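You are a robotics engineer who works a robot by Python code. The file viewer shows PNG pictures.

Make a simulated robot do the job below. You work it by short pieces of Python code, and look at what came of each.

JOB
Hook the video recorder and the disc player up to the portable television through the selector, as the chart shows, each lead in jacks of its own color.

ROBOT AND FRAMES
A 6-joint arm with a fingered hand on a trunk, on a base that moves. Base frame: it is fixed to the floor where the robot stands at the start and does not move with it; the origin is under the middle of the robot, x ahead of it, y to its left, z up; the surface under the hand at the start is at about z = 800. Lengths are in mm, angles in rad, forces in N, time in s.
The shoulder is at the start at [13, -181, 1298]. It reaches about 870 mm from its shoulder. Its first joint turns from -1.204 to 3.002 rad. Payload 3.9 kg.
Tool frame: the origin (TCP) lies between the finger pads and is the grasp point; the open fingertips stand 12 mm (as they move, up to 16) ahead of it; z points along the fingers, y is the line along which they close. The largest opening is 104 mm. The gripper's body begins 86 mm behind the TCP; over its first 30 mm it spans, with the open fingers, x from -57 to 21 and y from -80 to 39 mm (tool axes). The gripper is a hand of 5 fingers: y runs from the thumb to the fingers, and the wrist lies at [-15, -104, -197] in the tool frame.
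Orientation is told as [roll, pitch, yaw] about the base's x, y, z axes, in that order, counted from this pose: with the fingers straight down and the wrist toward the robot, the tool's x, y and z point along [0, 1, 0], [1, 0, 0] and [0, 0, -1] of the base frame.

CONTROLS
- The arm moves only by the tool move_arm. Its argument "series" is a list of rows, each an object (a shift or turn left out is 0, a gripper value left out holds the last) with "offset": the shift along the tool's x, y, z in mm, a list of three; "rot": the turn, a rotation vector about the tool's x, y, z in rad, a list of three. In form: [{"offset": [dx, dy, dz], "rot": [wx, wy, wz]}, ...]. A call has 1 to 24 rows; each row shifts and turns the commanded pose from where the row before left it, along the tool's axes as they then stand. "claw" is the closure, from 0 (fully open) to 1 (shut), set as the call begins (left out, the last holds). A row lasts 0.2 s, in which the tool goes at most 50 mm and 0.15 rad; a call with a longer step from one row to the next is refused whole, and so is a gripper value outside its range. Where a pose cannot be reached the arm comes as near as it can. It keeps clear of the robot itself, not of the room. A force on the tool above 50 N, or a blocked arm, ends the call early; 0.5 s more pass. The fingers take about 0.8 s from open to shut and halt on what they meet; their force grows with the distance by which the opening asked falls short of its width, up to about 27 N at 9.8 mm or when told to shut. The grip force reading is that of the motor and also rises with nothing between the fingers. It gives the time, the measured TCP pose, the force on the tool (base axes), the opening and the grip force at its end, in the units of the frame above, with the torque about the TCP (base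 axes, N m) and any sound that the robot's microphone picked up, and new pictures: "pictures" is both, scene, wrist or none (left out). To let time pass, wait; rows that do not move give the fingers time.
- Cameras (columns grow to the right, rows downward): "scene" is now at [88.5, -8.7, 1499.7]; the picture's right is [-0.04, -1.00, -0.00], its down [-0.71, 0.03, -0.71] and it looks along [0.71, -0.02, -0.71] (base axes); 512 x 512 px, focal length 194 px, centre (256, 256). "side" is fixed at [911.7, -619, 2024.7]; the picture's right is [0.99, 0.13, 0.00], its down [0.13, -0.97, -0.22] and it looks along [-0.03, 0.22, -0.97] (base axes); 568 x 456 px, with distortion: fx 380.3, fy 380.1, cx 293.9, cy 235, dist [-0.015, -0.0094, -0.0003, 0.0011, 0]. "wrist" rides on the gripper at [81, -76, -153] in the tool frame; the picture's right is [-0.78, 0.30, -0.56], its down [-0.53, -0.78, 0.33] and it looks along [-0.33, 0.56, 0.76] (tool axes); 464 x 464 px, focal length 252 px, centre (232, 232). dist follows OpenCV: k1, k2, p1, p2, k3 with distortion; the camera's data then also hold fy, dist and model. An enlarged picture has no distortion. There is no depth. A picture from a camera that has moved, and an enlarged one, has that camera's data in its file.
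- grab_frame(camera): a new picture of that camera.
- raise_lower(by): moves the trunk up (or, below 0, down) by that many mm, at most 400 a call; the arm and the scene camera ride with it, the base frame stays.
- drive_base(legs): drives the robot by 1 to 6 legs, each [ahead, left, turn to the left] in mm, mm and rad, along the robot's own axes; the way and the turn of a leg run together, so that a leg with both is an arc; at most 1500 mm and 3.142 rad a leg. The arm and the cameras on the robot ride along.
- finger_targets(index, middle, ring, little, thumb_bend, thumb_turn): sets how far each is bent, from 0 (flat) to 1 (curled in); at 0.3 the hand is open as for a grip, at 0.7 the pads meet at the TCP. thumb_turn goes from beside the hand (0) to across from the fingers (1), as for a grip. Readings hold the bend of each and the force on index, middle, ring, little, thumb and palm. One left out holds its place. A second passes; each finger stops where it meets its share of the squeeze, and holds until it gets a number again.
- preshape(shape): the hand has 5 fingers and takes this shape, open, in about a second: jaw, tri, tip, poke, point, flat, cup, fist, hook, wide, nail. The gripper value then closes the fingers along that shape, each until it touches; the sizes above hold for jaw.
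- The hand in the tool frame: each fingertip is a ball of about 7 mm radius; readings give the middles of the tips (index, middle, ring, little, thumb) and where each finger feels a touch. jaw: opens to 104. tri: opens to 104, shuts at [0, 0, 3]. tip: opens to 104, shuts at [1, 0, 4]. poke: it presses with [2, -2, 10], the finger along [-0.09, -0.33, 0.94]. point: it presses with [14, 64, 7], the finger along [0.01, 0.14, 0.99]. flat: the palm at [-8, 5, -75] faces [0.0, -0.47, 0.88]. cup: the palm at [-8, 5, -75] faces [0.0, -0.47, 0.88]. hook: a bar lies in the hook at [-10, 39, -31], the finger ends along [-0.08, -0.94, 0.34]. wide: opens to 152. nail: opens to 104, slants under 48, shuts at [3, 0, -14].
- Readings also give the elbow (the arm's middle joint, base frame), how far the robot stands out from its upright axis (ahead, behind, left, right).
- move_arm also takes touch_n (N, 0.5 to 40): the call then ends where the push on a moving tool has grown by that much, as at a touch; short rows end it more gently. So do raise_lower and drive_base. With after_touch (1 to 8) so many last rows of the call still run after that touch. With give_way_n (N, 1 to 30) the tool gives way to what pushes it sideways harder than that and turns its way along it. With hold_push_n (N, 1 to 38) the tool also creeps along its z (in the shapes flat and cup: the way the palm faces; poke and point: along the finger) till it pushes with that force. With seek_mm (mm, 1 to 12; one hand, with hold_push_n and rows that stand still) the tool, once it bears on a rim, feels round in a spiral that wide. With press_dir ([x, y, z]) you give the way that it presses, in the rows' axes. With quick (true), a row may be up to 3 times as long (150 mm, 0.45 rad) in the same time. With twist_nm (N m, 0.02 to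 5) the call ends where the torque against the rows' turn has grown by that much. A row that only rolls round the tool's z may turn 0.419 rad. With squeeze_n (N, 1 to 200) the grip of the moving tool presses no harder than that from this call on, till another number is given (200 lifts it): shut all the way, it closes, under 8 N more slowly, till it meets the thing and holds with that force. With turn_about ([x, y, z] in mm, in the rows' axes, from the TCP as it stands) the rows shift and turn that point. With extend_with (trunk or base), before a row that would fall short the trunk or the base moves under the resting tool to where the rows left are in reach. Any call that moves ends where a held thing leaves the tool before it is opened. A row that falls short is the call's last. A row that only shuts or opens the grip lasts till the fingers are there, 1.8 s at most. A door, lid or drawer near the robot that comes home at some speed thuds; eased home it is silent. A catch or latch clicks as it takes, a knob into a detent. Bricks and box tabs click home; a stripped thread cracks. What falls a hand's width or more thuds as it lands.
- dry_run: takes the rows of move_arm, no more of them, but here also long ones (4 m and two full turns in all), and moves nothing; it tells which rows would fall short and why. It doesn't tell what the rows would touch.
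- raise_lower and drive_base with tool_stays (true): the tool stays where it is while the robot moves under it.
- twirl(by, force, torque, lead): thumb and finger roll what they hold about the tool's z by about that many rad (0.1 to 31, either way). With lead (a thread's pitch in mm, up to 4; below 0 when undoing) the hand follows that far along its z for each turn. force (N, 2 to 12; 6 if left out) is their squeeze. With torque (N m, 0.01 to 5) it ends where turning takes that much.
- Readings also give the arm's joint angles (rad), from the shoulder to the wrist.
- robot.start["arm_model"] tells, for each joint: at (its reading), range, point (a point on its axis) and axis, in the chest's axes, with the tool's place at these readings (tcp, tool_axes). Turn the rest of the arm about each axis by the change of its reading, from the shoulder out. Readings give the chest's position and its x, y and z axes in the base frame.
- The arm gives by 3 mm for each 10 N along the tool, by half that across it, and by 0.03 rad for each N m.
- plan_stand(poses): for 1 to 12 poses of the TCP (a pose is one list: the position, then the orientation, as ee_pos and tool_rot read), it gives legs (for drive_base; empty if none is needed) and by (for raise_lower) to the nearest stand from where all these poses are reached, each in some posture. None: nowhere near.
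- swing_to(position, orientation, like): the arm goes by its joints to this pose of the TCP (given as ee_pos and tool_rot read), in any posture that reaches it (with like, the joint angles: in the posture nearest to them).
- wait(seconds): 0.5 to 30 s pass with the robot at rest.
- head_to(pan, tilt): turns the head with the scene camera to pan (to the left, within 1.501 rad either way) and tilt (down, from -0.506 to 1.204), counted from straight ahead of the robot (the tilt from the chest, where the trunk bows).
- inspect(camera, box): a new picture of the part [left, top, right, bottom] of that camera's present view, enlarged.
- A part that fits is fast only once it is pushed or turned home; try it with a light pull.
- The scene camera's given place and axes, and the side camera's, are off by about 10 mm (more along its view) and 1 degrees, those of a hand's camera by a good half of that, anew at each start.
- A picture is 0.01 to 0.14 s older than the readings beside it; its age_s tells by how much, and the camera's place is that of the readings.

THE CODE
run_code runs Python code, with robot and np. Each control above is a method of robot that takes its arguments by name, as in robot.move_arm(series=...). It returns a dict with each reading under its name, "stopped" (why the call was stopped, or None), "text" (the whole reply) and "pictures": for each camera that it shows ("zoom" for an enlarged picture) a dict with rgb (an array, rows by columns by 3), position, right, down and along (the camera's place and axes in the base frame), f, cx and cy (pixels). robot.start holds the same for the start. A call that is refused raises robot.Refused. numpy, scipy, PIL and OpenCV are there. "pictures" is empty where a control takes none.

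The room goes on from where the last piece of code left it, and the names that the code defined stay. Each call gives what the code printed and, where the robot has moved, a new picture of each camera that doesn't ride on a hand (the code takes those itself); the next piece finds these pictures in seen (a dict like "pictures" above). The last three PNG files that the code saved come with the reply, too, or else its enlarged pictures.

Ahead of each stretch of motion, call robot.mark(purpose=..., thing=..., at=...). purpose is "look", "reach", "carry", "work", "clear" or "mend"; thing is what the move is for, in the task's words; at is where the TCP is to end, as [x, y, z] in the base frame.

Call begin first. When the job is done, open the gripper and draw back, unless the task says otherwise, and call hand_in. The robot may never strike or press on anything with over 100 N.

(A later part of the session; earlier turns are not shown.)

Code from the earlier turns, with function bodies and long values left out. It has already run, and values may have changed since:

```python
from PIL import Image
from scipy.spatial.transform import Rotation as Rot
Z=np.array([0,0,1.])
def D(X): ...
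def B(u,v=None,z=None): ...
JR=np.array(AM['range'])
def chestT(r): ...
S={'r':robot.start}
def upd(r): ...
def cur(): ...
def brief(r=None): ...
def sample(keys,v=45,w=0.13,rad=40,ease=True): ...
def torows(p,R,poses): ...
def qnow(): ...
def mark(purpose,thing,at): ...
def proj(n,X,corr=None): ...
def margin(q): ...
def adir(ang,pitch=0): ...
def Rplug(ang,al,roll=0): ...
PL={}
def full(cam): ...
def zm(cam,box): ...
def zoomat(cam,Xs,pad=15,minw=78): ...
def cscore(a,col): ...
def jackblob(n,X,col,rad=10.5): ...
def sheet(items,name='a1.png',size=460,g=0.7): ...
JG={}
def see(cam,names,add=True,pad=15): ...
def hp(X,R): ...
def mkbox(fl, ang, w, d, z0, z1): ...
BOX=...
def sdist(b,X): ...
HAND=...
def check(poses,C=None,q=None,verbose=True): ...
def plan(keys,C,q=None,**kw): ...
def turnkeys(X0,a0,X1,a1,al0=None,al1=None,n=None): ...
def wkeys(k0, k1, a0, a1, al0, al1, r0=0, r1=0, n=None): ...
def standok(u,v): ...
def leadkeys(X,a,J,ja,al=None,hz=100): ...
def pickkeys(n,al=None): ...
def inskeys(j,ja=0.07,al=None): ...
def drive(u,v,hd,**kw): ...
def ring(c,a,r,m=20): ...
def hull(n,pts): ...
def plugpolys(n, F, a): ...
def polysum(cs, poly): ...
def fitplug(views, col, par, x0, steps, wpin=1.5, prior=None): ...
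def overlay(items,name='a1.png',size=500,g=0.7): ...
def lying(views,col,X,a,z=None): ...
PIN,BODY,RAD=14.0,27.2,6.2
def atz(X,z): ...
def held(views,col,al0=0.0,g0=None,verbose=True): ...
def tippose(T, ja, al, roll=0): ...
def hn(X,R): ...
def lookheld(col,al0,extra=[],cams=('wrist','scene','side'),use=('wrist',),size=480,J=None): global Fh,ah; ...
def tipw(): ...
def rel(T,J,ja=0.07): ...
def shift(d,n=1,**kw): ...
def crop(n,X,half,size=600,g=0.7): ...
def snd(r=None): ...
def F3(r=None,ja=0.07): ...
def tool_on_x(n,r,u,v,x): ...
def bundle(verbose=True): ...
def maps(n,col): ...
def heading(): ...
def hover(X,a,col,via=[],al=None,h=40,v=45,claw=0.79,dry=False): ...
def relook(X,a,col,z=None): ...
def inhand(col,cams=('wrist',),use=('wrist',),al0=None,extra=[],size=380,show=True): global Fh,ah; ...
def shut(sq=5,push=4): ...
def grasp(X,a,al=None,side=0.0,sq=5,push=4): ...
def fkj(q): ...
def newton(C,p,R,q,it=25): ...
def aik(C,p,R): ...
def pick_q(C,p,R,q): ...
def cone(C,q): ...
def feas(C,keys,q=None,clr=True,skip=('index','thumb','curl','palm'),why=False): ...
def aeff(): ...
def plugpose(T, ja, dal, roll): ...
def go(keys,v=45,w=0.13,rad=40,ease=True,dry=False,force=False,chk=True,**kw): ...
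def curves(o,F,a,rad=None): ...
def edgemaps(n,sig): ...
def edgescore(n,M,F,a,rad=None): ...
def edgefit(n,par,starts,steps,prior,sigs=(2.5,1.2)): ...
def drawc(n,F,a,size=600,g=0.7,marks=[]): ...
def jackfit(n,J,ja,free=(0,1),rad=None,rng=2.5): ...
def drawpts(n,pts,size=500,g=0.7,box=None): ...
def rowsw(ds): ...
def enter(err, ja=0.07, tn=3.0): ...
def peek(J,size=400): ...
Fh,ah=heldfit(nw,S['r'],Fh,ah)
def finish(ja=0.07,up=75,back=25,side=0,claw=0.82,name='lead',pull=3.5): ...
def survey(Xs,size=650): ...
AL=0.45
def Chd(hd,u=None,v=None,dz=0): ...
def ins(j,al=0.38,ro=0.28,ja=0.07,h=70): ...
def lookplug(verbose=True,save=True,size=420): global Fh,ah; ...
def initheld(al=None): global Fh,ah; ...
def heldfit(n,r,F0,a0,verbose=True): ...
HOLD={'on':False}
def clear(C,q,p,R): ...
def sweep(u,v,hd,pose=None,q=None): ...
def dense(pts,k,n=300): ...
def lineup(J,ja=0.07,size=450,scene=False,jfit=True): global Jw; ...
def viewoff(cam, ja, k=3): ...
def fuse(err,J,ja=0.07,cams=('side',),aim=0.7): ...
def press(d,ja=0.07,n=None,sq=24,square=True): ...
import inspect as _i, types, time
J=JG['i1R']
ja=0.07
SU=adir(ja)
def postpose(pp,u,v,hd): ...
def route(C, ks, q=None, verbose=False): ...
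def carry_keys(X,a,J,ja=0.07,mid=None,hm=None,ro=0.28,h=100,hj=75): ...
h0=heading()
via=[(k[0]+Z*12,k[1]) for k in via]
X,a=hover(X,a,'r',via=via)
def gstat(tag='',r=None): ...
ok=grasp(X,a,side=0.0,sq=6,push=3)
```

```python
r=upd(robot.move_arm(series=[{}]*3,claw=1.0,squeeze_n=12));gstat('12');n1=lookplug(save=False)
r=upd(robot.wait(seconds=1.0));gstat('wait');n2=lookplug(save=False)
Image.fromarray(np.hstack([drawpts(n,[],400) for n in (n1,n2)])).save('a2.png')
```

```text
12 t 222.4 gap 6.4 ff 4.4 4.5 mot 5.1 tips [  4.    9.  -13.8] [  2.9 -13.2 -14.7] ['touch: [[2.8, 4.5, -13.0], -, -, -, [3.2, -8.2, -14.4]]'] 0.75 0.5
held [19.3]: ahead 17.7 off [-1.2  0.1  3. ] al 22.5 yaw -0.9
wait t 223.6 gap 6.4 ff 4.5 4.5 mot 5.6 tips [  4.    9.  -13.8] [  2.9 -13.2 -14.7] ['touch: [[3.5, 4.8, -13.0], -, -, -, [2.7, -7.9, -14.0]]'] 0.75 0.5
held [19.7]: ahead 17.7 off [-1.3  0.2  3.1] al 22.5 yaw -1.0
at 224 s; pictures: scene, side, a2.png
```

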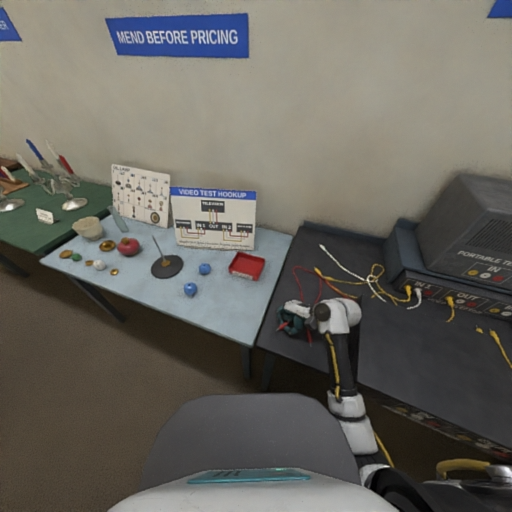

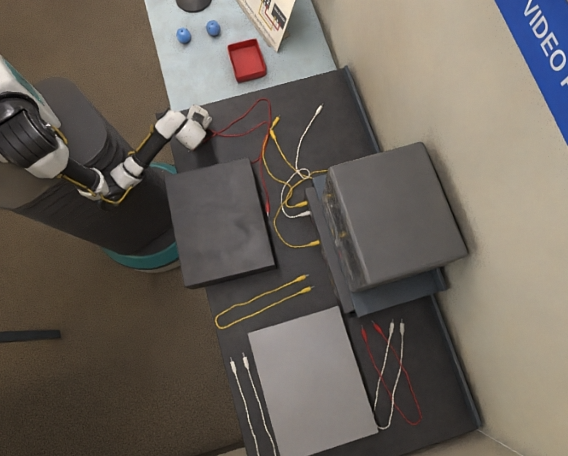

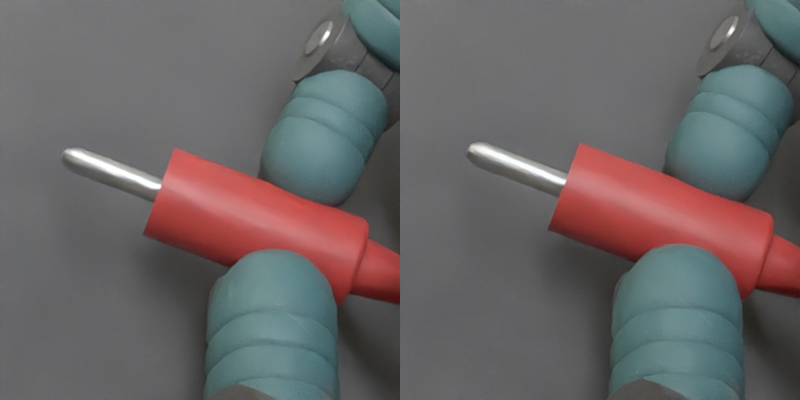

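```python
r=upd(robot.move_arm(series=[{}]*3,claw=1.0,squeeze_n=24));gstat('24');n1=lookplug(save=False)
r=upd(robot.wait(seconds=1.5));gstat('wait');n2=lookplug(save=False)
Image.fromarray(np.hstack([drawpts(n,[],400) for n in (n1,n2)])).save('a2.png')
```

```text
24 t 224.4 gap 4.4 ff 8.9 9.3 mot 10.5 tips [  4.1   8.4 -13. ] [  2.9 -13.2 -14.7] ['touch: [[2.8, 4.0, -12.1], -, -, -, [3.0, -7.6, -13.9]]'] 0.75 0.5
held [18.8]: ahead 17.8 off [-1.3 -0.4  3.1] al 22.3 yaw -1.0
wait t 225.9 gap 4.3 ff 8.9 9.3 mot 11.4 tips [  4.1   8.4 -13. ] [  2.9 -13.2 -14.7] ['touch: [[3.1, 4.5, -11.9], -, -, -, [2.6, -8.5, -12.8]]'] 0.75 0.5
held [18.8]: ahead 17.8 off [-1.3 -0.4  3.2] al 22.2 yaw -0.9
at 226 s; pictures: scene, side, a2.png
```

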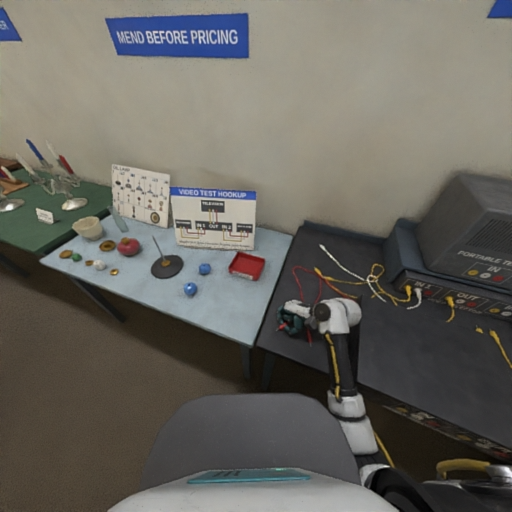

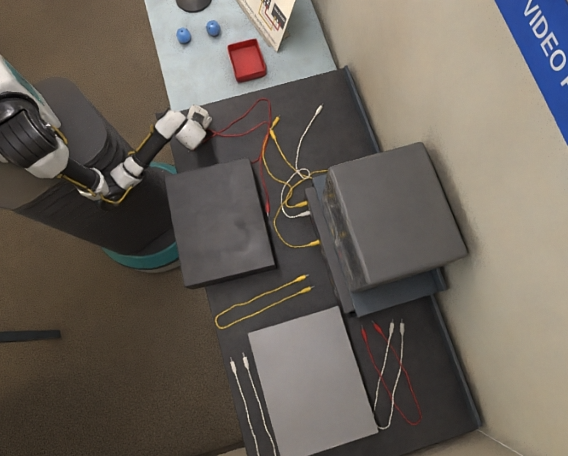

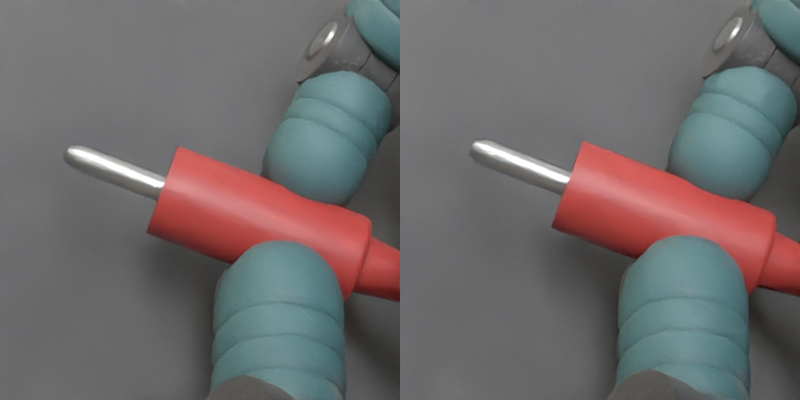

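```python
HOLD['on']=True
keys=carry_keys(X,a,J,mid=B(665,-255,925),hm=np.radians(80),h=85,hj=70)[1:]
go(keys,dry=True)
r=go(keys[:-1],v=32,w=0.12,rad=30);gstat();print(r['force'],snd());lookplug(save=False)
k=plugpose(J-SU*17,ja,0,0.28)
if r['finger forces'][0]>4:
    r=go([(k[0]+Z*25,k[1]),k],v=22,rad=10);err=lineup(J,scene=True,size=380)
```

```text
n 23 err 0 margin 0.34 maxdq 0.15 end [ 0.28  0.78  0.    1.21  0.31 -1.31  1.94] | clear [('palm-rec', 11, 22), ('plug-sel', 15, 22)]
  min cone 0.32
 t 232.3 gap 4.6 ff 9.2 9.7 mot 10.8 tips [  4.1   8.4 -13. ] [  2.9 -13.2 -14.7] ['touch: [[2.6, 3.7, -11.0], -, -, -, [3.5, -7.9, -13.2]]'] 0.75 0.5
[-1.0, 1.0, -0.6] []
held [21.5]: ahead 19.1 off [-1.1  0.2  3.2] al 18.8 yaw 1.4
held [22.6]: ahead 18.4 off [-1.1 -0.6  3.2] al 19.6 yaw 1.3
jack by wrist [ 1.  -0.3  0. ] tip rel [-17.8   2.7  -0.6] axis [ 1.   -0.01 -0.02] [9.5, 0.0, 0.0, 0.1, 9.7, 0.0] ['touch: [[2.9, 4.5, -11.4], -, -, -, [2.2, -6.4, -12.7]]']
at 234 s; pictures: scene, side, a1.png
```

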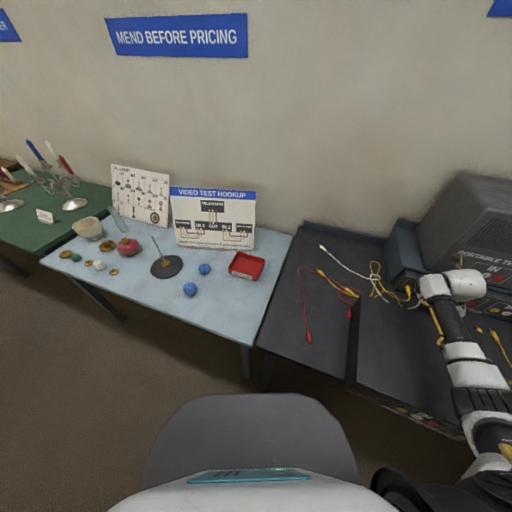

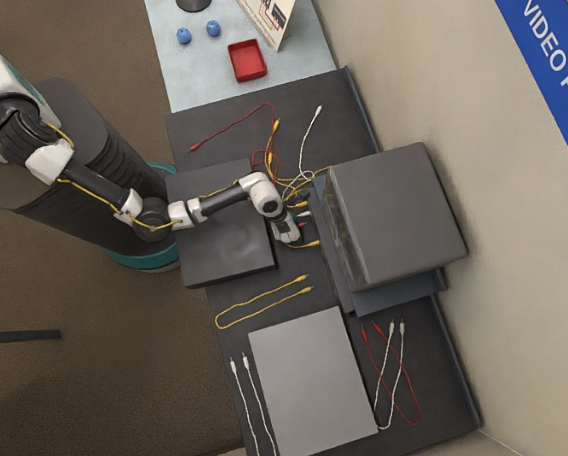

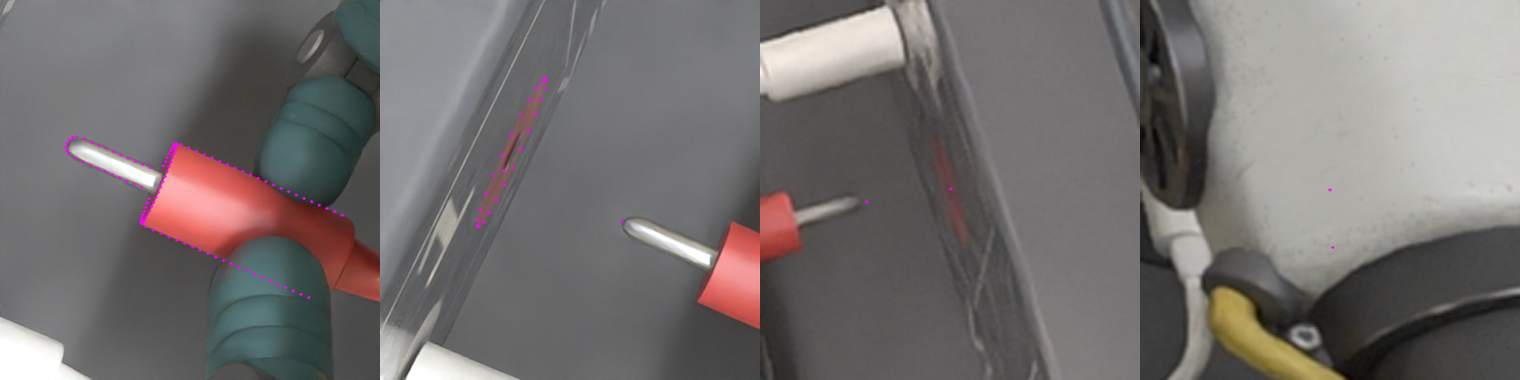

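```python
err2=fuse(err,J)
def homeclr(J,ja,dal=0,ro=0.28):
    on=HOLD['on'];HOLD['on']=False;k=plugpose(J+adir(ja)*14,ja,dal,ro);C=chestT(S['r']);q=pick_q(C,*k,qnow());c=clear(C,q,*k);HOLD['on']=on
    return [(k_[0]+'-'+k_[1],int(d)) for k_,d in sorted(c.items(),key=lambda x:x[1])[:4]]
print(homeclr(J,ja),homeclr(J,ja,0.05))
```

```text
side normal [-0.97 -0.23] shifts [-0.3 -0.3 -0.5] along -1.2 score 18.5
fused [-17.8   2.7  -1.1]
[('cam-tv', 4), ('thumb-sel', 10), ('index-sel', 11), ('palm-sel', 20)] [('thumb-sel', 11), ('cam-tv', 12), ('index-sel', 12), ('palm-sel', 23)]
at 234 s; pictures: 564_zoom.png, 566_zoom.png, 568_zoom.png
```

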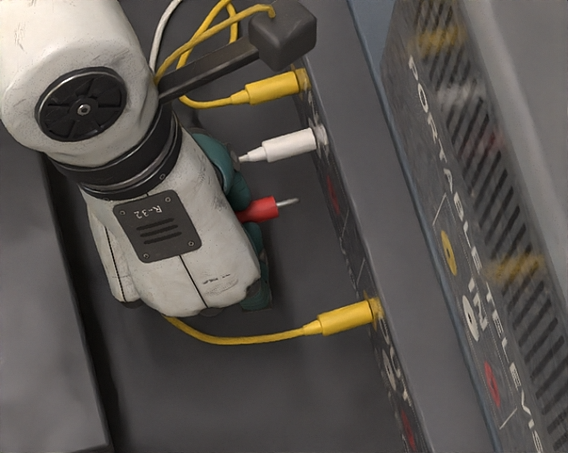

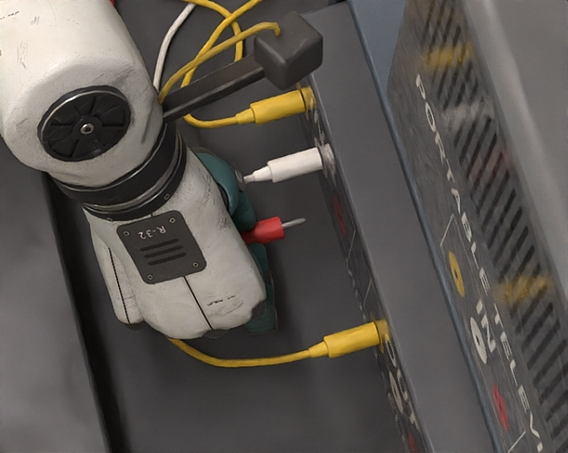

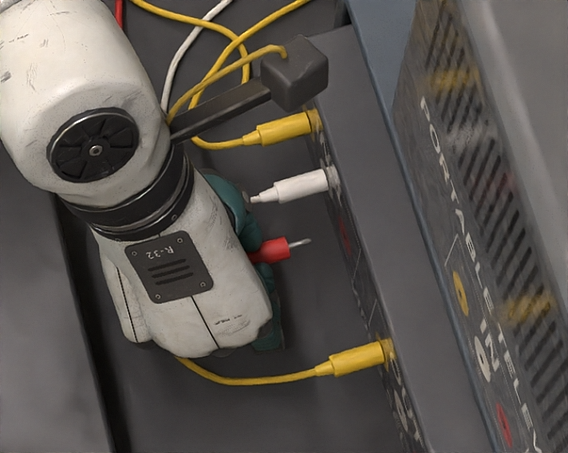

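```python
def enter(err,ja=0.07,tn=3.0,dal=None):
    # err: tip relative to the hole (ahead, left, up); dal: wanted pitch of the plug (None: keep)
    a=adir(ja);l=adir(ja+np.pi/2);d=-err[0]-3.0;c=-err[1]*l-err[2]*Z;p0,R0=cur();T0=tipw();tl=Fh+PIN*ah
    ax=rel(R0@ah,0,ja);w=np.zeros(3) if dal is None else -l*(dal-ax[2])-Z*ax[1]
    n=max(2,int(np.ceil(d/5)));poses=[]
    for i in range(1,n+1):
        f=min(1,i/(n-1));R=Rot.from_rotvec(w*f).as_matrix()@R0;poses.append((T0+a*d*i/n+c*f-R@tl,R))
    for i in range(1,7): poses.append((poses[n-1][0]+a*2.0*i,R))
    r=upd(robot.move_arm(series=torows(p0,R0,poses),touch_n=tn));m=rel(tipw(),T0,ja)
    print('enter: stopped',bool(r['stopped']),'moved',m.round(1),'depth',round(m[0]+err[0],1),'F',F3(ja=ja),r['finger forces'],snd());return m[0]+err[0]
mark('work','red lead',cur()[0]+SU*31)
dep=enter(err2,dal=0.02);nw,nd=peek(J);lookplug(save=False);print('tip rel',rel(tipw(),J).round(1),rel(cur()[1]@ah,0).round(2))
```

```text
enter: stopped True moved [22.3 -3.7  1.1] depth 4.5 F [0.8 0.5 0. ] [14.1, 0.0, 0.0, 0.0, 14.3, 0.1] []
held [21.4]: ahead 18.2 off [-1.1 -1.5  3.2] al 20.4 yaw 1.7
tip rel [ 5.2 -0.6  0.2] [ 1.   -0.01  0.  ]
at 237 s; pictures: scene, side, a1.png
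```

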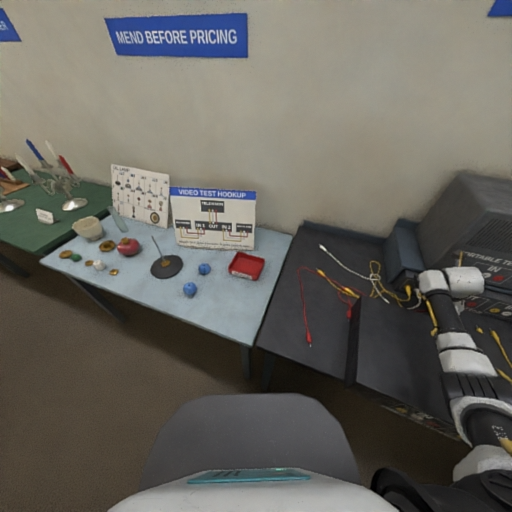

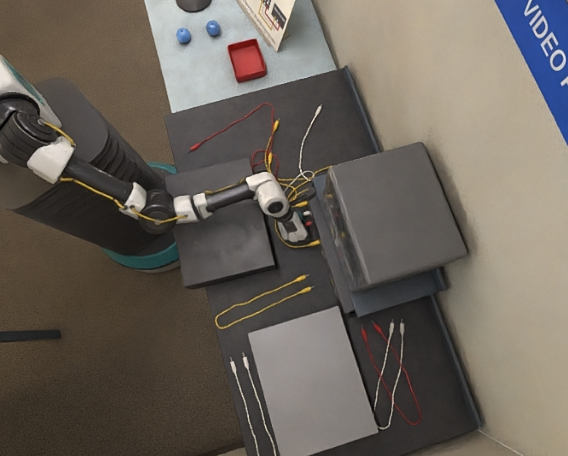

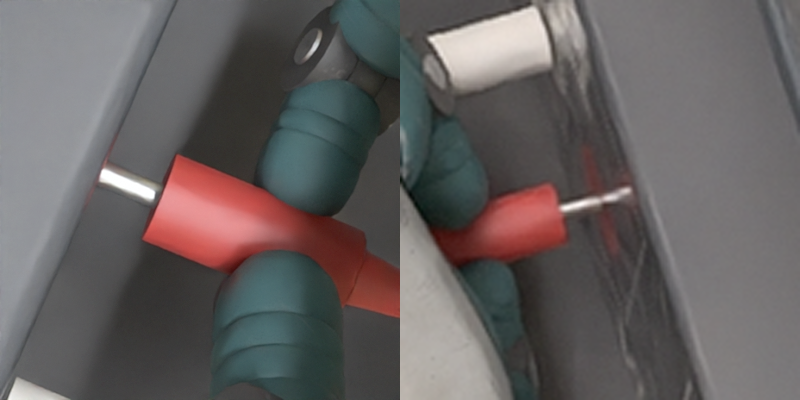

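```python
r=press(14,ja)
if not any('snap' in s for s in snd()): r=press(5,ja,square=False)
peek(J);print(rel(tipw(),J).round(1))
```

```text
press: moved [ 9.5 -0.8  1. ] F [-12.6   1.5  -0.2] [19.9, 0.0, 0.0, 0.1, 22.4, 0.1] [] None
press: moved [ 3.4  2.2 -0.2] F [-13.8   1.7   0.4] [19.9, 0.0, 0.0, 0.0, 22.3, 0.0] ['heard: snap'] None
[18.2  0.7  0.9]
at 240 s; pictures: scene, side, a1.png
```

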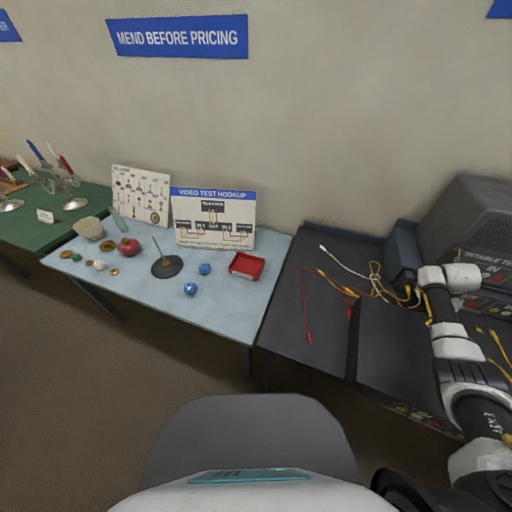

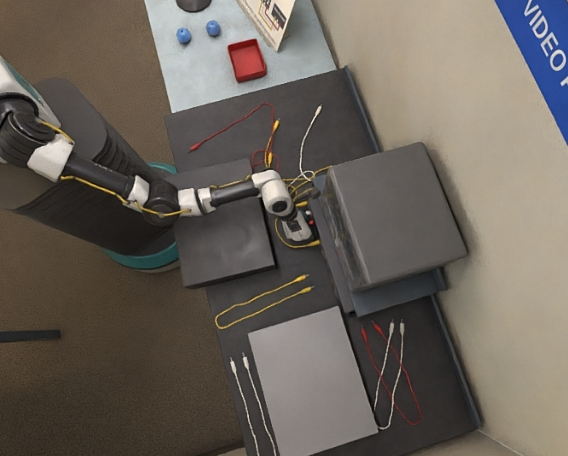

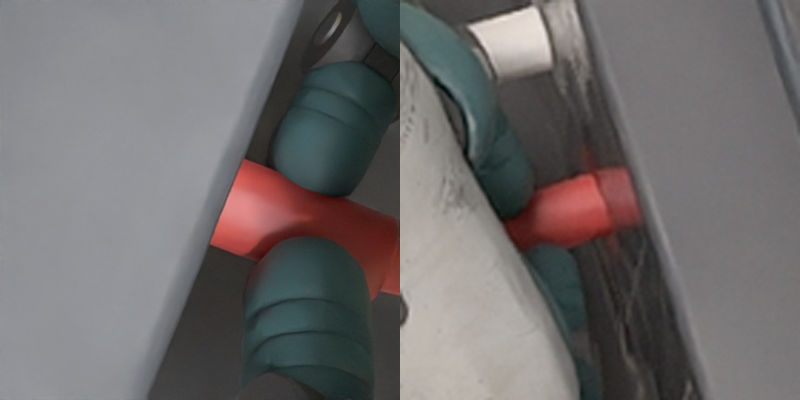

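```python
HOLD['on']=False
print(finish(ja,up=95,back=25,side=0,name='red lead'));brief()
nd=zoomat('side',[B(520,-130,806),B(930,-130,806),B(520,-420,806),B(800,-700,806)],pad=8)
overlay([(nd,[],[])],size=750,name='a1.png')
```

```text
pull: F [ 5.6 -0.3 -1.6] moved [-1.9  0.5 -1.1] []
open gap 20.7 [0.0, 0.0, 0.0, 0.0, 0.0, 0.0] [ 0.8 -0.2 -0.7] []
[]
True
t 243.9 stop None D [ 729.2 -614.1  925.4] rpy [0.369, 0.278, -1.119] F [ 0.1  0.7 -0.3] M [0.01, 0.01, -0.02] gap 19.3 ff [0.1, 0.1, 0.0, 0.1, 0.0, 0.0] q [0.258, 0.969, 0.0, 1.447, 0.494, -1.522, 1.967]
at 244 s; pictures: scene, side, a1.png
```

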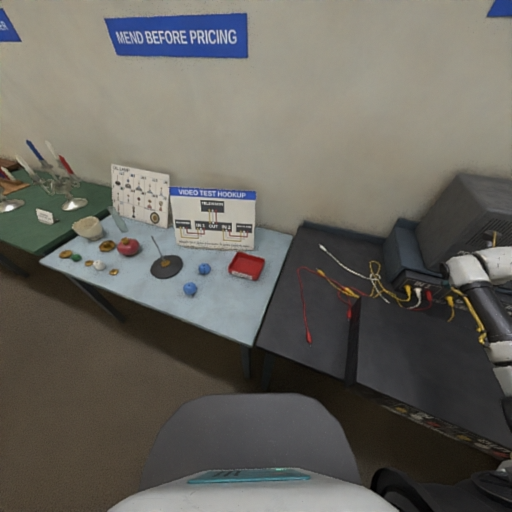

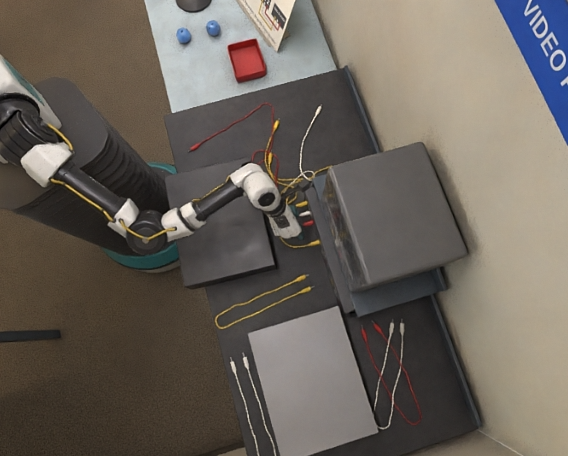

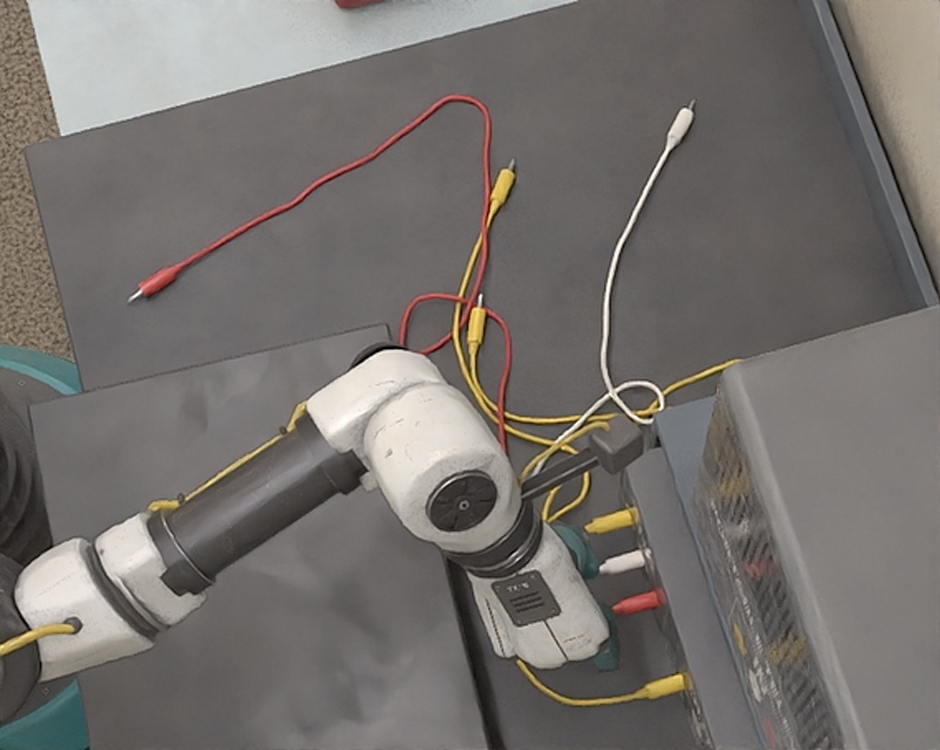

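```python
print(HAND)
nd=zoomat('side',[B(510,-903,886),B(790,-883,886),B(810,-1245,886),B(536,-1264,886),B(790,-800,841)],pad=8)
cs=[B(510,-903,886)+adir(0.072)*x+adir(0.072-np.pi/2)*y for x in (0,277) for y in (0,362)]
overlay([(nd,[],[proj(nd,c) for c in cs]+[(*proj(nd,JG[k]),(255,0,255)) for k in ('i2Y','i2W','i2R')])],size=800)
```

```text
{'cam': ([[81, -76, -153]], 19), 'strut': ([[50, -74, -153], [20, -72, -153]], 14), 'palm': ([[-44, 25, -72], [-44, 10, -95], [-44, -20, -120], [-44, -45, -135], [-20, 25, -72], [-20, 10, -95], [-20, -20, -120], [-20, -45, -135], [7, 25, -72], [7, 10, -95], [7, -20, -120], [7, -45, -135]], 14), 'thumb': ([[8, -45, -85], [4, -46, -56], [3, -39, -27]], 12), 'curl': ([[-9, 19, -30], [-9, -5, -39], [-26, 17, -36], [-26, -6, -45], [-42, 14, -46], [-40, -6, -54]], 10), 'index': ([[7, 32, -39], [4, 24, -24]], 9)}
at 244 s; pictures: a1.png
```

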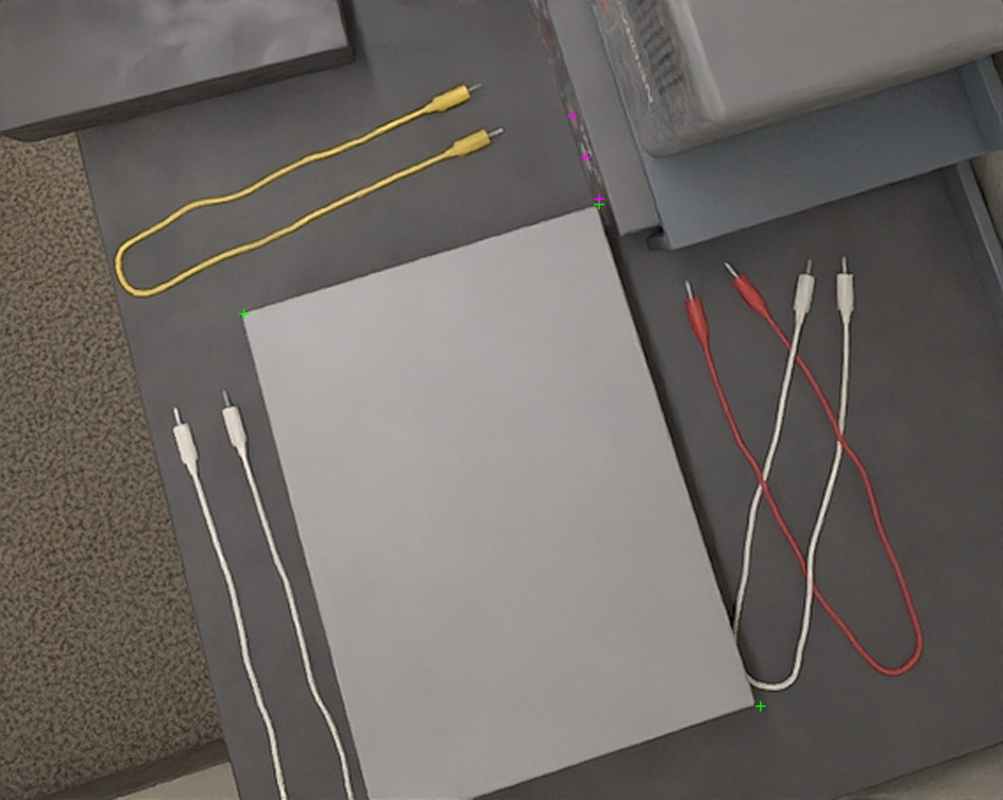

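```python
DISC0=dict(fl=(510,-903),ja=0.072)
def setdisc(fl,ja): BOX['disc']=mkbox(fl,ja,362,275,800,888)
BOXD0=dict(BOX['disc']);setdisc((513,-947),0.072);initheld(0.38)
dj=lambda i:B(513,-947,838)+adir(0.072-np.pi/2)*(28+33.8*i)
for i,c in enumerate('YWR'): JG['d'+c]=dj(i)
Rp=Rplug(0.072,0.05,0.5)
items={'push':[hp(B(650,-825,930),Rp),hp(B(650,-835,828),Rp),hp(B(653,-875,828),Rp)]}
for n in ('wB1','yC1','yC2','wC1','wC2','rC2'): items[n]=pickkeys(n)
items['wB2']=[hp(B(450,-987,z),Rplug(1.6,AL)) for z in (806,900)]
items['rC1']=[hp(B(875,-984,z),Rplug(1.58,AL)) for z in (806,900)]
for n in ('oW','i2Y','i2W','i2R','dY','dW','dR'): items[n]=ins(n,0.38,0.0 if n[-1]=='Y' else 0.22)
for n in ('tvW',): items[n]=ins(n,0.5,0.22,h=30)
t0=time.time();TAB={}
for u,v in [(120,-550),(120,-650),(125,-750),(160,-850),(175,-950),(60,-650),(60,-800),(60,-950)]:
    for hd in (-0.6,-0.3,0,0.3,0.6):
        for dz in (-80,0,80):
            C=Chd(hd,u,v,dz);TAB[(u,v,hd,dz)]={n:feas(C,k,why=True,skip=('index','thumb','curl','palm','cam','strut'))[0] for n,k in items.items()}
    if time.time()-t0>100: print('cut',u,v);break
print(time.time()-t0)
best=sorted(TAB.items(),key=lambda x:-sum(m>0.15 for m in x[1].values()))
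for k,t in best[:22]: print(k,standok(*k[:2]),' '.join('%s:%d'%(n,100*m) for n,m in t.items() if m>0.1))
```

```text
16.019325971603394
(120, -650, 0.3, 80) True oW:23 i2Y:30 i2W:46 i2R:47 dY:28 tvW:23
(120, -650, 0.6, 80) True push:33 oW:27 i2Y:30 i2W:34 i2R:40 tvW:21
(125, -750, 0.3, 80) True i2Y:19 i2W:30 i2R:38 dY:23 dW:20 dR:19
(125, -750, 0.6, 80) True oW:31 i2Y:30 i2W:27 i2R:28 dY:21 tvW:27
(60, -650, 0, 80) True push:26 wB1:56 wB2:57 dY:40 dW:47 dR:50
(60, -650, 0.6, 80) True push:21 oW:37 i2Y:30 i2W:43 i2R:47 tvW:33
(120, -550, -0.3, 0) True push:13 wB1:69 wB2:68 dY:38 dW:32 dR:37
(120, -550, -0.3, 80) True wB1:80 wB2:83 dY:39 dW:55 dR:61
(120, -550, 0.3, 80) True push:11 oW:44 i2Y:31 i2W:51 i2R:54 tvW:40
(120, -550, 0.6, 80) True oW:28 i2Y:30 i2W:49 i2R:40 tvW:22
(120, -650, 0, 0) True i2W:19 i2R:26 dY:24 dW:16 dR:17
(120, -650, 0, 80) True push:16 wB1:11 wB2:36 dY:40 dW:37 dR:39
(120, -650, 0.3, 0) True oW:21 i2Y:25 i2W:25 i2R:25 tvW:22
(60, -650, 0.3, 0) True oW:28 i2Y:30 i2W:37 i2R:39 dY:15 tvW:28
(60, -800, 0.3, 80) True push:16 wB1:30 wB2:31 dY:15 dW:36 dR:34
(60, -800, 0.6, 0) True oW:23 i2Y:24 i2W:19 i2R:19 tvW:25
(60, -800, 0.6, 80) True i2W:34 i2R:40 dY:25 dW:19 tvW:19
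(120, -550, -0.6, -80) True wB1:18 wB2:21 dW:19 dR:24
(120, -550, -0.6, 0) True wB1:31 wB2:35 dW:21 dR:28
(120, -550, -0.6, 80) True wB1:46 wB2:50 dW:24 dR:30
(120, -550, 0, 0) True oW:11 i2Y:27 i2W:40 i2R:45 dY:24
(120, -550, 0, 80) True push:16 wB2:14 oW:13 dY:47 dW:47 dR:36 tvW:13
at 244 s; pictures: none, as the robot has not moved
```

```python
SK=('index','thumb','curl','palm','cam','strut')
for n in ('yC1','yC2','wC1','wC2','rC2','rC1'):
    out=[]
    for u,v in [(120,-400),(120,-550),(125,-650),(135,-750),(170,-850),(180,-950),(190,-1010)]:
        for hd in (-0.6,-0.3,0,0.3,0.6,0.9):
            for dz in (-240,-160,-80,0,80):
                m=feas(Chd(hd,u,v,dz),items[n],why=True,skip=SK)
                if m[1] not in ('start','path'): out.append((m,u,v,hd,dz))
    out.sort(key=lambda x:-x[0][0]);print(n,len(out),out[:5])
```

```text
yC1 54 [((-0.11, 'neck-rec'), 135, -750, 0.9, -240), ((-0.11, 'neck-rec'), 135, -750, 0.9, -160), ((-0.11, 'neck-rec'), 135, -750, 0.9, -80), ((-0.14, 'fore-rec'), 120, -400, -0.3, 0), ((-0.15, 'fore-rec'), 120, -400, 0, 0)]
yC2 54 [((0.05, 'neck-rec'), 135, -750, 0.9, -80), ((-0.07, 'fore-rec'), 120, -400, -0.3, -80), ((-0.14, 'fore-rec'), 120, -400, -0.3, 0), ((-0.14, 'fore-rec'), 120, -400, 0, 0), ((-0.17, 'fore-rec'), 120, -550, 0, 0)]
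wC1 47 [((0.35, 'neck-disc'), 135, -750, 0.6, -80), ((0.28, 'upper-disc'), 125, -650, 0.6, -160), ((0.27, 'upper-disc'), 170, -850, 0.3, -80), ((0.27, 'fore-disc'), 170, -850, 0.6, 0), ((0.26, 'fore-disc'), 190, -1010, 0.3, -80)]
wC2 31 [((0.38, 'lim'), 180, -950, 0.6, 0), ((0.37, 'lim'), 190, -1010, 0.6, 0), ((0.31, 'lim'), 180, -950, 0.9, 80), ((0.3, 'lim'), 170, -850, 0.6, 0), ((0.23, 'fore-disc'), 190, -1010, 0.9, 80)]
rC2 25 [((0.43, 'wrist-disc'), 190, -1010, 0.6, 0), ((0.41, 'wrist-disc'), 170, -850, 0.6, -80), ((0.4, 'wrist-disc'), 180, -950, 0.6, 0), ((0.4, 'wrist-disc'), 190, -1010, 0.3, -80), ((0.38, 'wrist-disc'), 180, -950, 0.3, -80)]
rC1 55 [((-0.01, 'neck-disc'), 125, -650, 0.3, -160), ((-0.01, 'neck-disc'), 125, -650, 0.6, -240), ((-0.01, 'neck-disc'), 125, -650, 0.6, -160), ((-0.01, 'neck-disc'), 125, -650, 0.6, -80), ((-0.01, 'neck-disc'), 135, -750, 0.3, -80)]
at 244 s; pictures: none, as the robot has not moved
```

```python
def pk(n,al,ro=0,h=100,side=0):
    X_,a_=PL[n];X_=X_+adir(a_+np.pi/2)*side;R=Rplug(a_,al,ro);return [hp(X_,R),hp(X_+Z*h,R)]
for n,al,ro in (('yC1',0.25,0.05),('yC1',0.35,0.08),('yC2',0.38,0.05),('yC2',0.45,0.08)):
    out=[]
    for u,v in [(120,-550),(60,-550),(125,-650),(60,-650),(0,-650),(135,-750),(60,-750),(170,-850),(100,-850),(180,-950)]:
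        for hd in (-0.3,0,0.2,0.4,0.6,0.8,1.0):
            for dz in (-80,0,50,100):
                m=feas(Chd(hd,u,v,dz),pk(n,al,ro),why=True,skip=SK)
                if m[1] not in ('start','path'): out.append((m,u,v,hd,dz))
    out.sort(key=lambda x:-x[0][0]);print(n,al,len(out),out[:12])
```

```text
yC1 0.25 115 [((0.12, 'neck-rec'), 120, -550, 0, 0), ((0.12, 'neck-rec'), 120, -550, 0.2, 0), ((0.12, 'neck-rec'), 120, -550, 0.8, 100), ((0.12, 'neck-rec'), 60, -550, 0.2, 0), ((0.12, 'neck-rec'), 60, -550, 0.8, 50), ((0.12, 'neck-rec'), 60, -550, 0.8, 100), ((0.12, 'neck-rec'), 125, -650, 0.8, 100), ((0.12, 'neck-rec'), 60, -650, 0.8, 50), ((0.12, 'neck-rec'), 60, -650, 0.8, 100), ((0.12, 'neck-rec'), 60, -650, 1.0, 100), ((0.12, 'neck-rec'), 0, -650, 1.0, 50), ((0.12, 'neck-rec'), 0, -650, 1.0, 100)]
yC1 0.35 133 [((0.05, 'neck-rec'), 120, -550, 0, 0), ((0.05, 'neck-rec'), 120, -550, 0, 50), ((0.05, 'neck-rec'), 120, -550, 0, 100), ((0.05, 'neck-rec'), 120, -550, 0.2, 0), ((0.05, 'neck-rec'), 120, -550, 0.2, 50), ((0.05, 'neck-rec'), 120, -550, 0.2, 100), ((0.05, 'neck-rec'), 120, -550, 0.4, 50), ((0.05, 'neck-rec'), 120, -550, 0.4, 100), ((0.05, 'neck-rec'), 120, -550, 0.8, 100), ((0.05, 'neck-rec'), 60, -550, 0, 0), ((0.05, 'neck-rec'), 60, -550, 0, 50), ((0.05, 'neck-rec'), 60, -550, 0.2, 0)]
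yC2 0.38 146 [((0.12, 'lim'), 170, -850, 1.0, -80), ((0.12, 'lim'), 100, -850, 1.0, -80), ((0.01, 'fore-rec'), 120, -550, 0, 0), ((-0.0, 'fore-rec'), 120, -550, 0.2, 0), ((-0.0, 'fore-rec'), 60, -550, -0.3, -80), ((-0.0, 'fore-rec'), 135, -750, 1.0, 50), ((-0.0, 'fore-rec'), 135, -750, 1.0, 100), ((-0.01, 'fore-rec'), 120, -550, 0, 50), ((-0.01, 'fore-rec'), 60, -550, 0, 0), ((-0.01, 'fore-rec'), 60, -550, 0.2, 0), ((-0.01, 'fore-rec'), 125, -650, 0, 0), ((-0.01, 'fore-rec'), 60, -650, 0, -80)]
yC2 0.45 145 [((0.12, 'lim'), 170, -850, 1.0, -80), ((0.12, 'lim'), 100, -850, 1.0, -80), ((-0.01, 'fore-rec'), 120, -550, 0, 0), ((-0.02, 'fore-rec'), 60, -550, -0.3, -80), ((-0.04, 'fore-rec'), 120, -550, 0, 50), ((-0.04, 'fore-rec'), 120, -550, 0.2, 0), ((-0.04, 'fore-rec'), 60, -550, 0, 0), ((-0.04, 'fore-rec'), 60, -550, 0.2, 0), ((-0.04, 'fore-rec'), 125, -650, 0, 0), ((-0.04, 'fore-rec'), 60, -650, 0, -80), ((-0.05, 'fore-rec'), 125, -650, 0.2, 0), ((-0.05, 'fore-rec'), 0, -650, 0.2, -80)]
at 244 s; pictures: none, as the robot has not moved
```

```python
def posture(C,k):
    for q in aik(C,*k):
        x,Rx,pts,axs,fe=fkj(q);W=[D(C[:3,:3]@v+C[:3,3]).round() for v in (pts[1],pts[2],fe,pts[4])]
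        c=clear(C,q,*k);print(q.round(2),'sh,el,fe,wr',W,'m',round(margin(q),2),[(k_[0]+'-'+k_[1],int(d)) for k_,d in sorted(c.items(),key=lambda x:x[1]) if k_[0] not in SK][:3])
for st in [(0.2,120,-550,50),(0.8,60,-650,100),(0.3,125,-750,50)]:
    print(st)
    for n,al,ro in (('yC1',0.3,0.05),('yC2',0.45,0.05)): posture(Chd(*st),pk(n,al,ro)[0])
print(JR)
x,Rx,pts,axs,fe=fkj(qnow());C=chestT(S['r']);W=[C[:3,:3]@v+C[:3,3] for v in (pts[1],pts[2],fe,pts[4])]
nd=zoomat('side',W[1:],pad=25);overlay([(nd,[],[proj(nd,w) for w in W[1:]])],size=500);print([D(w).round() for w in W])
```

```text
(0.2, 120, -550, 50)
[ 0.37  0.01  0.    1.16 -0.62 -1.3   1.83] sh,el,fe,wr [array([ 173., -725., 1298.]), array([ 310., -701.,  996.]), array([ 604., -643.,  945.]), array([ 617., -691.,  982.])] m 0.41 [('neck-rec', 5), ('fore-rec', 5), ('wrist-rec', 36)]
[ 0.3   0.1   0.    1.2  -0.58 -1.15  1.92] sh,el,fe,wr [array([ 173., -725., 1298.]), array([ 294., -733.,  989.]), array([ 589., -686.,  931.]), array([ 601., -734.,  969.])] m 0.5 [('fore-rec', -8), ('neck-rec', 10), ('wrist-rec', 24)]
(0.8, 60, -650, 100)
[ 0.13  0.43  0.    1.17 -0.23 -1.41  2.3 ] sh,el,fe,wr [array([ 202., -765., 1348.]), array([ 342., -816., 1051.]), array([ 580., -658.,  945.]), array([ 617., -691.,  982.])] m 0.6 [('fore-rec', 5), ('neck-rec', 5), ('wrist-rec', 36)]
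[ 0.01  0.49  0.    1.21 -0.25 -1.26  2.46] sh,el,fe,wr [array([ 202., -765., 1348.]), array([ 330., -856., 1055.]), array([ 563., -706.,  929.]), array([ 601., -734.,  969.])] m 0.55 [('fore-rec', -11), ('neck-rec', 10), ('wrist-rec', 24)]
(0.3, 125, -750, 50)
[ 0.49 -0.26  0.    0.93 -0.91 -1.38  2.11] sh,el,fe,wr [array([ 195., -919., 1298.]), array([ 329., -787., 1024.]), array([ 589., -650.,  944.]), array([ 617., -691.,  982.])] m 0.14 [('fore-rec', 4), ('neck-rec', 5), ('wrist-rec', 36)]
[ 0.38 -0.2   0.    1.06 -0.92 -1.25  2.15] sh,el,fe,wr [array([ 195., -919., 1298.]), array([ 308., -814., 1003.]), array([ 577., -693.,  929.]), array([ 601., -734.,  969.])] m 0.2 [('fore-rec', -11), ('neck-rec', 10), ('wrist-rec', 24)]
[[-1.15  2.97]
 [-0.4   2.57]
 [ 0.    0.  ]
 [ 0.03  2.51]
 [-2.86  2.86]
 [-2.01  2.01]
 [-3.    3.  ]]
[array([ 147., -381., 1248.]), array([ 329., -595., 1072.]), array([ 622., -516., 1102.]), array([ 637., -569., 1129.])]
at 244 s; pictures: a1.png
```

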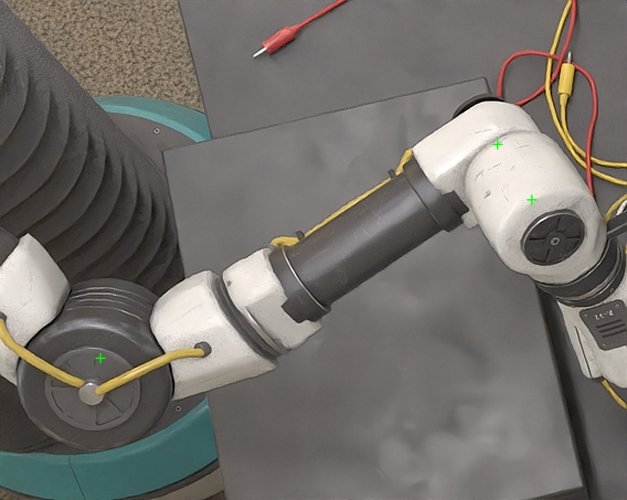

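```python
items['yC1']=pk('yC1',0.22,0.05);items['yC2']=pk('yC2',0.28,0.06)
sel_=['push','wB1','oW','yC1','dY','yC2','i2Y','wB2','tvW']
out=[]
for u,v in [(120,-500),(120,-560),(120,-620),(80,-520),(80,-580),(80,-640),(80,-700),(40,-540),(40,-600),(40,-660),(40,-720),(0,-600),(0,-680)]:
    for hd in (-0.1,0,0.1,0.2,0.3,0.4):
        for dz in (40,90):
            C=Chd(hd,u,v,dz);t={}
            for n in sel_:
                m=feas(C,items[n],why=True,skip=SK+(('neck','fore') if n[:2]=='yC' else ()));t[n]=m[0]
            out.append(((u,v,hd,dz),t))
out.sort(key=lambda x:-sum(min(max(m,0),0.22) for n,m in x[1].items() if n not in ('wB2','tvW')))
for k,t in out[:14]: print(k,' '.join('%s:%d'%(n,100*m) for n,m in t.items()))
```

```text
(120, -500, 0, 90) push:21 wB1:31 oW:13 yC1:31 dY:56 yC2:32 i2Y:-100 wB2:33 tvW:23
(120, -560, 0.2, 90) push:11 wB1:-100 oW:31 yC1:39 dY:39 yC2:48 i2Y:31 wB2:-100 tvW:32
(120, -500, 0.1, 90) push:18 wB1:-100 oW:34 yC1:42 dY:47 yC2:48 i2Y:14 wB2:-100 tvW:34
(120, -620, 0.4, 90) push:8 wB1:-100 oW:40 yC1:35 dY:22 yC2:40 i2Y:30 wB2:-100 tvW:37
(80, -640, 0.4, 90) push:9 wB1:-100 oW:26 yC1:41 dY:34 yC2:47 i2Y:21 wB2:-100 tvW:41
(120, -500, 0, 40) push:7 wB1:-100 oW:22 yC1:31 dY:40 yC2:40 i2Y:26 wB2:-100 tvW:22
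(120, -620, 0.2, 90) push:8 wB1:-100 oW:19 yC1:27 dY:36 yC2:35 i2Y:26 wB2:-100 tvW:19
(120, -620, 0.3, 90) push:5 wB1:-100 oW:28 yC1:37 dY:32 yC2:45 i2Y:30 wB2:-100 tvW:30
(120, -560, 0.1, 90) push:13 wB1:-100 oW:21 yC1:28 dY:44 yC2:38 i2Y:13 wB2:-100 tvW:21
(120, -500, -0.1, 40) push:13 wB1:30 oW:12 yC1:20 dY:47 yC2:28 i2Y:1 wB2:35 tvW:12
(80, -580, 0.2, 40) push:3 wB1:-100 oW:28 yC1:37 dY:30 yC2:45 i2Y:21 wB2:-100 tvW:30
(120, -500, 0.3, 90) push:23 wB1:-100 oW:48 yC1:44 dY:-100 yC2:49 i2Y:31 wB2:-100 tvW:42
(120, -500, 0.4, 40) push:32 wB1:-100 oW:28 yC1:24 dY:-100 yC2:34 i2Y:31 wB2:-100 tvW:23
(120, -500, 0.4, 90) push:42 wB1:-100 oW:42 yC1:38 dY:-100 yC2:47 i2Y:31 wB2:-100 tvW:36
at 244 s; pictures: none, as the robot has not moved
```

```python
setdisc((510,-903),0.072)
items['push']=[hp(B(652,-825,900),Rp),hp(B(652,-832,830),Rp),hp(B(655,-885,830),Rp)]
BD=BOX['disc'];setdisc((513,-947),0.072)
for u,v in [(105,-480),(105,-520),(105,-560)]:
    for hd in (-0.2,-0.1,0.2,0.3,0.4):
        C=Chd(hd,u,v,85);print(u,v,hd,' '.join('%s:%d'%(n,100*feas(C,items[n],why=True,skip=SK+(('neck','fore') if n[:2]=='yC' else ()))[0]) for n in sel_),feas(C,items['push'],why=True,skip=SK))
BOX['disc']=BD
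p,R=cur();print(sweep(105,-510,0.3))
```

```text
105 -480 -0.2 push:-100 wB1:56 oW:-100 yC1:-100 dY:65 yC2:-100 i2Y:-100 wB2:62 tvW:-21 (-1, 'path')
105 -480 -0.1 push:-17 wB1:66 oW:-100 yC1:-2 dY:67 yC2:-12 i2Y:-100 wB2:71 tvW:18 (-0.17, 'lim')
105 -480 0.2 push:28 wB1:-100 oW:42 yC1:52 dY:-100 yC2:49 i2Y:20 wB2:-100 tvW:50 (0.29, 'lim')
105 -480 0.3 push:32 wB1:-100 oW:49 yC1:46 dY:-100 yC2:49 i2Y:31 wB2:-100 tvW:44 (0.32, 'lim')
105 -480 0.4 push:44 wB1:-100 oW:44 yC1:41 dY:-100 yC2:49 i2Y:31 wB2:-100 tvW:38 (0.44, 'lim')
105 -520 -0.2 push:-100 wB1:82 oW:-100 yC1:-100 dY:56 yC2:-100 i2Y:-100 wB2:85 tvW:-100 (-1, 'path')
105 -520 -0.1 push:22 wB1:72 oW:-100 yC1:-2 dY:62 yC2:-4 i2Y:-100 wB2:78 tvW:10 (0.22, 'lim')
105 -520 0.2 push:24 wB1:-100 oW:39 yC1:47 dY:-100 yC2:49 i2Y:23 wB2:-100 tvW:42 (0.24, 'lim')
105 -520 0.3 push:26 wB1:-100 oW:48 yC1:44 dY:-100 yC2:49 i2Y:31 wB2:-100 tvW:43 (0.26, 'lim')
105 -520 0.4 push:35 wB1:-100 oW:42 yC1:38 dY:-100 yC2:46 i2Y:31 wB2:-100 tvW:37 (0.35, 'lim')
105 -560 -0.2 push:8 wB1:82 oW:-100 yC1:-100 dY:46 yC2:-100 i2Y:-100 wB2:82 tvW:-100 (0.08, 'lim')
105 -560 -0.1 push:34 wB1:70 oW:-100 yC1:-8 dY:56 yC2:-3 i2Y:-100 wB2:76 tvW:3 (0.34, 'lim')
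105 -560 0.2 push:21 wB1:-100 oW:32 yC1:40 dY:40 yC2:48 i2Y:22 wB2:-100 tvW:33 (0.21, 'lim')
105 -560 0.3 push:20 wB1:-100 oW:43 yC1:43 dY:-100 yC2:49 i2Y:31 wB2:-100 tvW:44 (0.2, 'lim')
105 -560 0.4 push:26 wB1:-100 oW:42 yC1:36 dY:-100 yC2:43 i2Y:31 wB2:-100 tvW:37 (0.26, 'lim')
(38, ('cam', 'tv'), np.float64(0.0))
at 244 s; pictures: none, as the robot has not moved
```

```python
setdisc((513,-947),0.072);out=[]
for u in (120,90,60,30):
  for v in (-440,-480,-520,-560,-600):
    for hd in (-0.05,0,0.05,0.1,0.15):
        for dz in (20,55,90):
            C=Chd(hd,u,v,dz);t={}
            for n in ('wB1','oW','push','yC1','dY','yC2','i2Y'):
                t[n]=feas(C,items[n],why=True,skip=SK+(('neck','fore') if n[:2]=='yC' else ()))
                if n in ('wB1','oW') and t[n][0]<0.1: break
            else: out.append(((u,v,hd,dz),t))
out.sort(key=lambda x:-min(x[1]['wB1'][0],x[1]['oW'][0]))
for k,t in out[:14]: print(k,' '.join('%s:%d%s'%(n,100*m[0],m[1][0]) for n,m in t.items()))
BOX['disc']=BD
```

```text
(120, -440, -0.05, 55) wB1:46s oW:27l push:28l yC1:38l dY:56s yC2:39l i2Y:-9l
(120, -440, 0.05, 90) wB1:32l oW:27l push:33l yC1:40l dY:38s yC2:34l i2Y:-17l
(120, -440, 0, 55) wB1:26l oW:35l push:26l yC1:43l dY:-100s yC2:46l i2Y:9l
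(120, -480, -0.05, 55) wB1:28s oW:22l push:24l yC1:30l dY:51l yC2:39l i2Y:1l
(90, -440, 0, 20) wB1:26s oW:22l push:24l yC1:43l dY:-100s yC2:39l i2Y:-23l
(120, -440, -0.05, 20) wB1:21s oW:30l push:18l yC1:38l dY:-100s yC2:46l i2Y:20l
(120, -440, 0, 90) wB1:39l oW:15l push:21l yC1:32l dY:66l yC2:25l i2Y:-100p
(120, -480, 0, 90) wB1:39s oW:15l push:32l yC1:34l dY:59l yC2:31l i2Y:-100p
(90, -440, 0.05, 55) wB1:33l oW:13l push:18l yC1:35l dY:8s yC2:28l i2Y:-100p
(120, -520, -0.05, 55) wB1:12l oW:14l push:21l yC1:22l dY:46l yC2:30l i2Y:4l
(120, -520, 0, 90) wB1:25s oW:10l push:28l yC1:27l dY:53l yC2:33l i2Y:-24l
at 244 s; pictures: none, as the robot has not moved
```

```python
mark('reach','disc player',items['push'][1][0])
r=upd(robot.raise_lower(by=70));brief();sw=sweep(118,-445,-0.01);print(sw);assert sw[0]>20
drive(118,-445,-0.01);brief();print(S['r']['text'].split('trunk travel')[1][:40])
```

```text
t 245.3 stop None D [ 726.6 -616.   994.2] rpy [0.368, 0.279, -1.119] F [-0.2  0.2 -0.7] M [0.0, -0.03, 0.05] gap 19.3 ff [0.1, 0.0, 0.0, 0.0, 0.1, 0.0] q [0.272, 0.934, 0.0, 1.41, 0.459, -1.524, 1.934]
(42, ('cam', 'tv'), np.float64(0.0))
base [ 116. -440.] -0.006 None
t 248.0 stop None D [  548.9 -1092.3   995.1] rpy [0.37, 0.277, -1.58] F [-0.5  0.4  0. ] M [-0.01, 0.03, 0.01] gap 19.3 ff [0.0, 0.0, 0.0, 0.1, 0.0, 0.1] q [0.274, 0.935, 0.0, 1.412, 0.461, -1.525, 1.936]
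 left (down, up): [-422.0, 36.0]
robot x
at 248 s; pictures: scene, side
```

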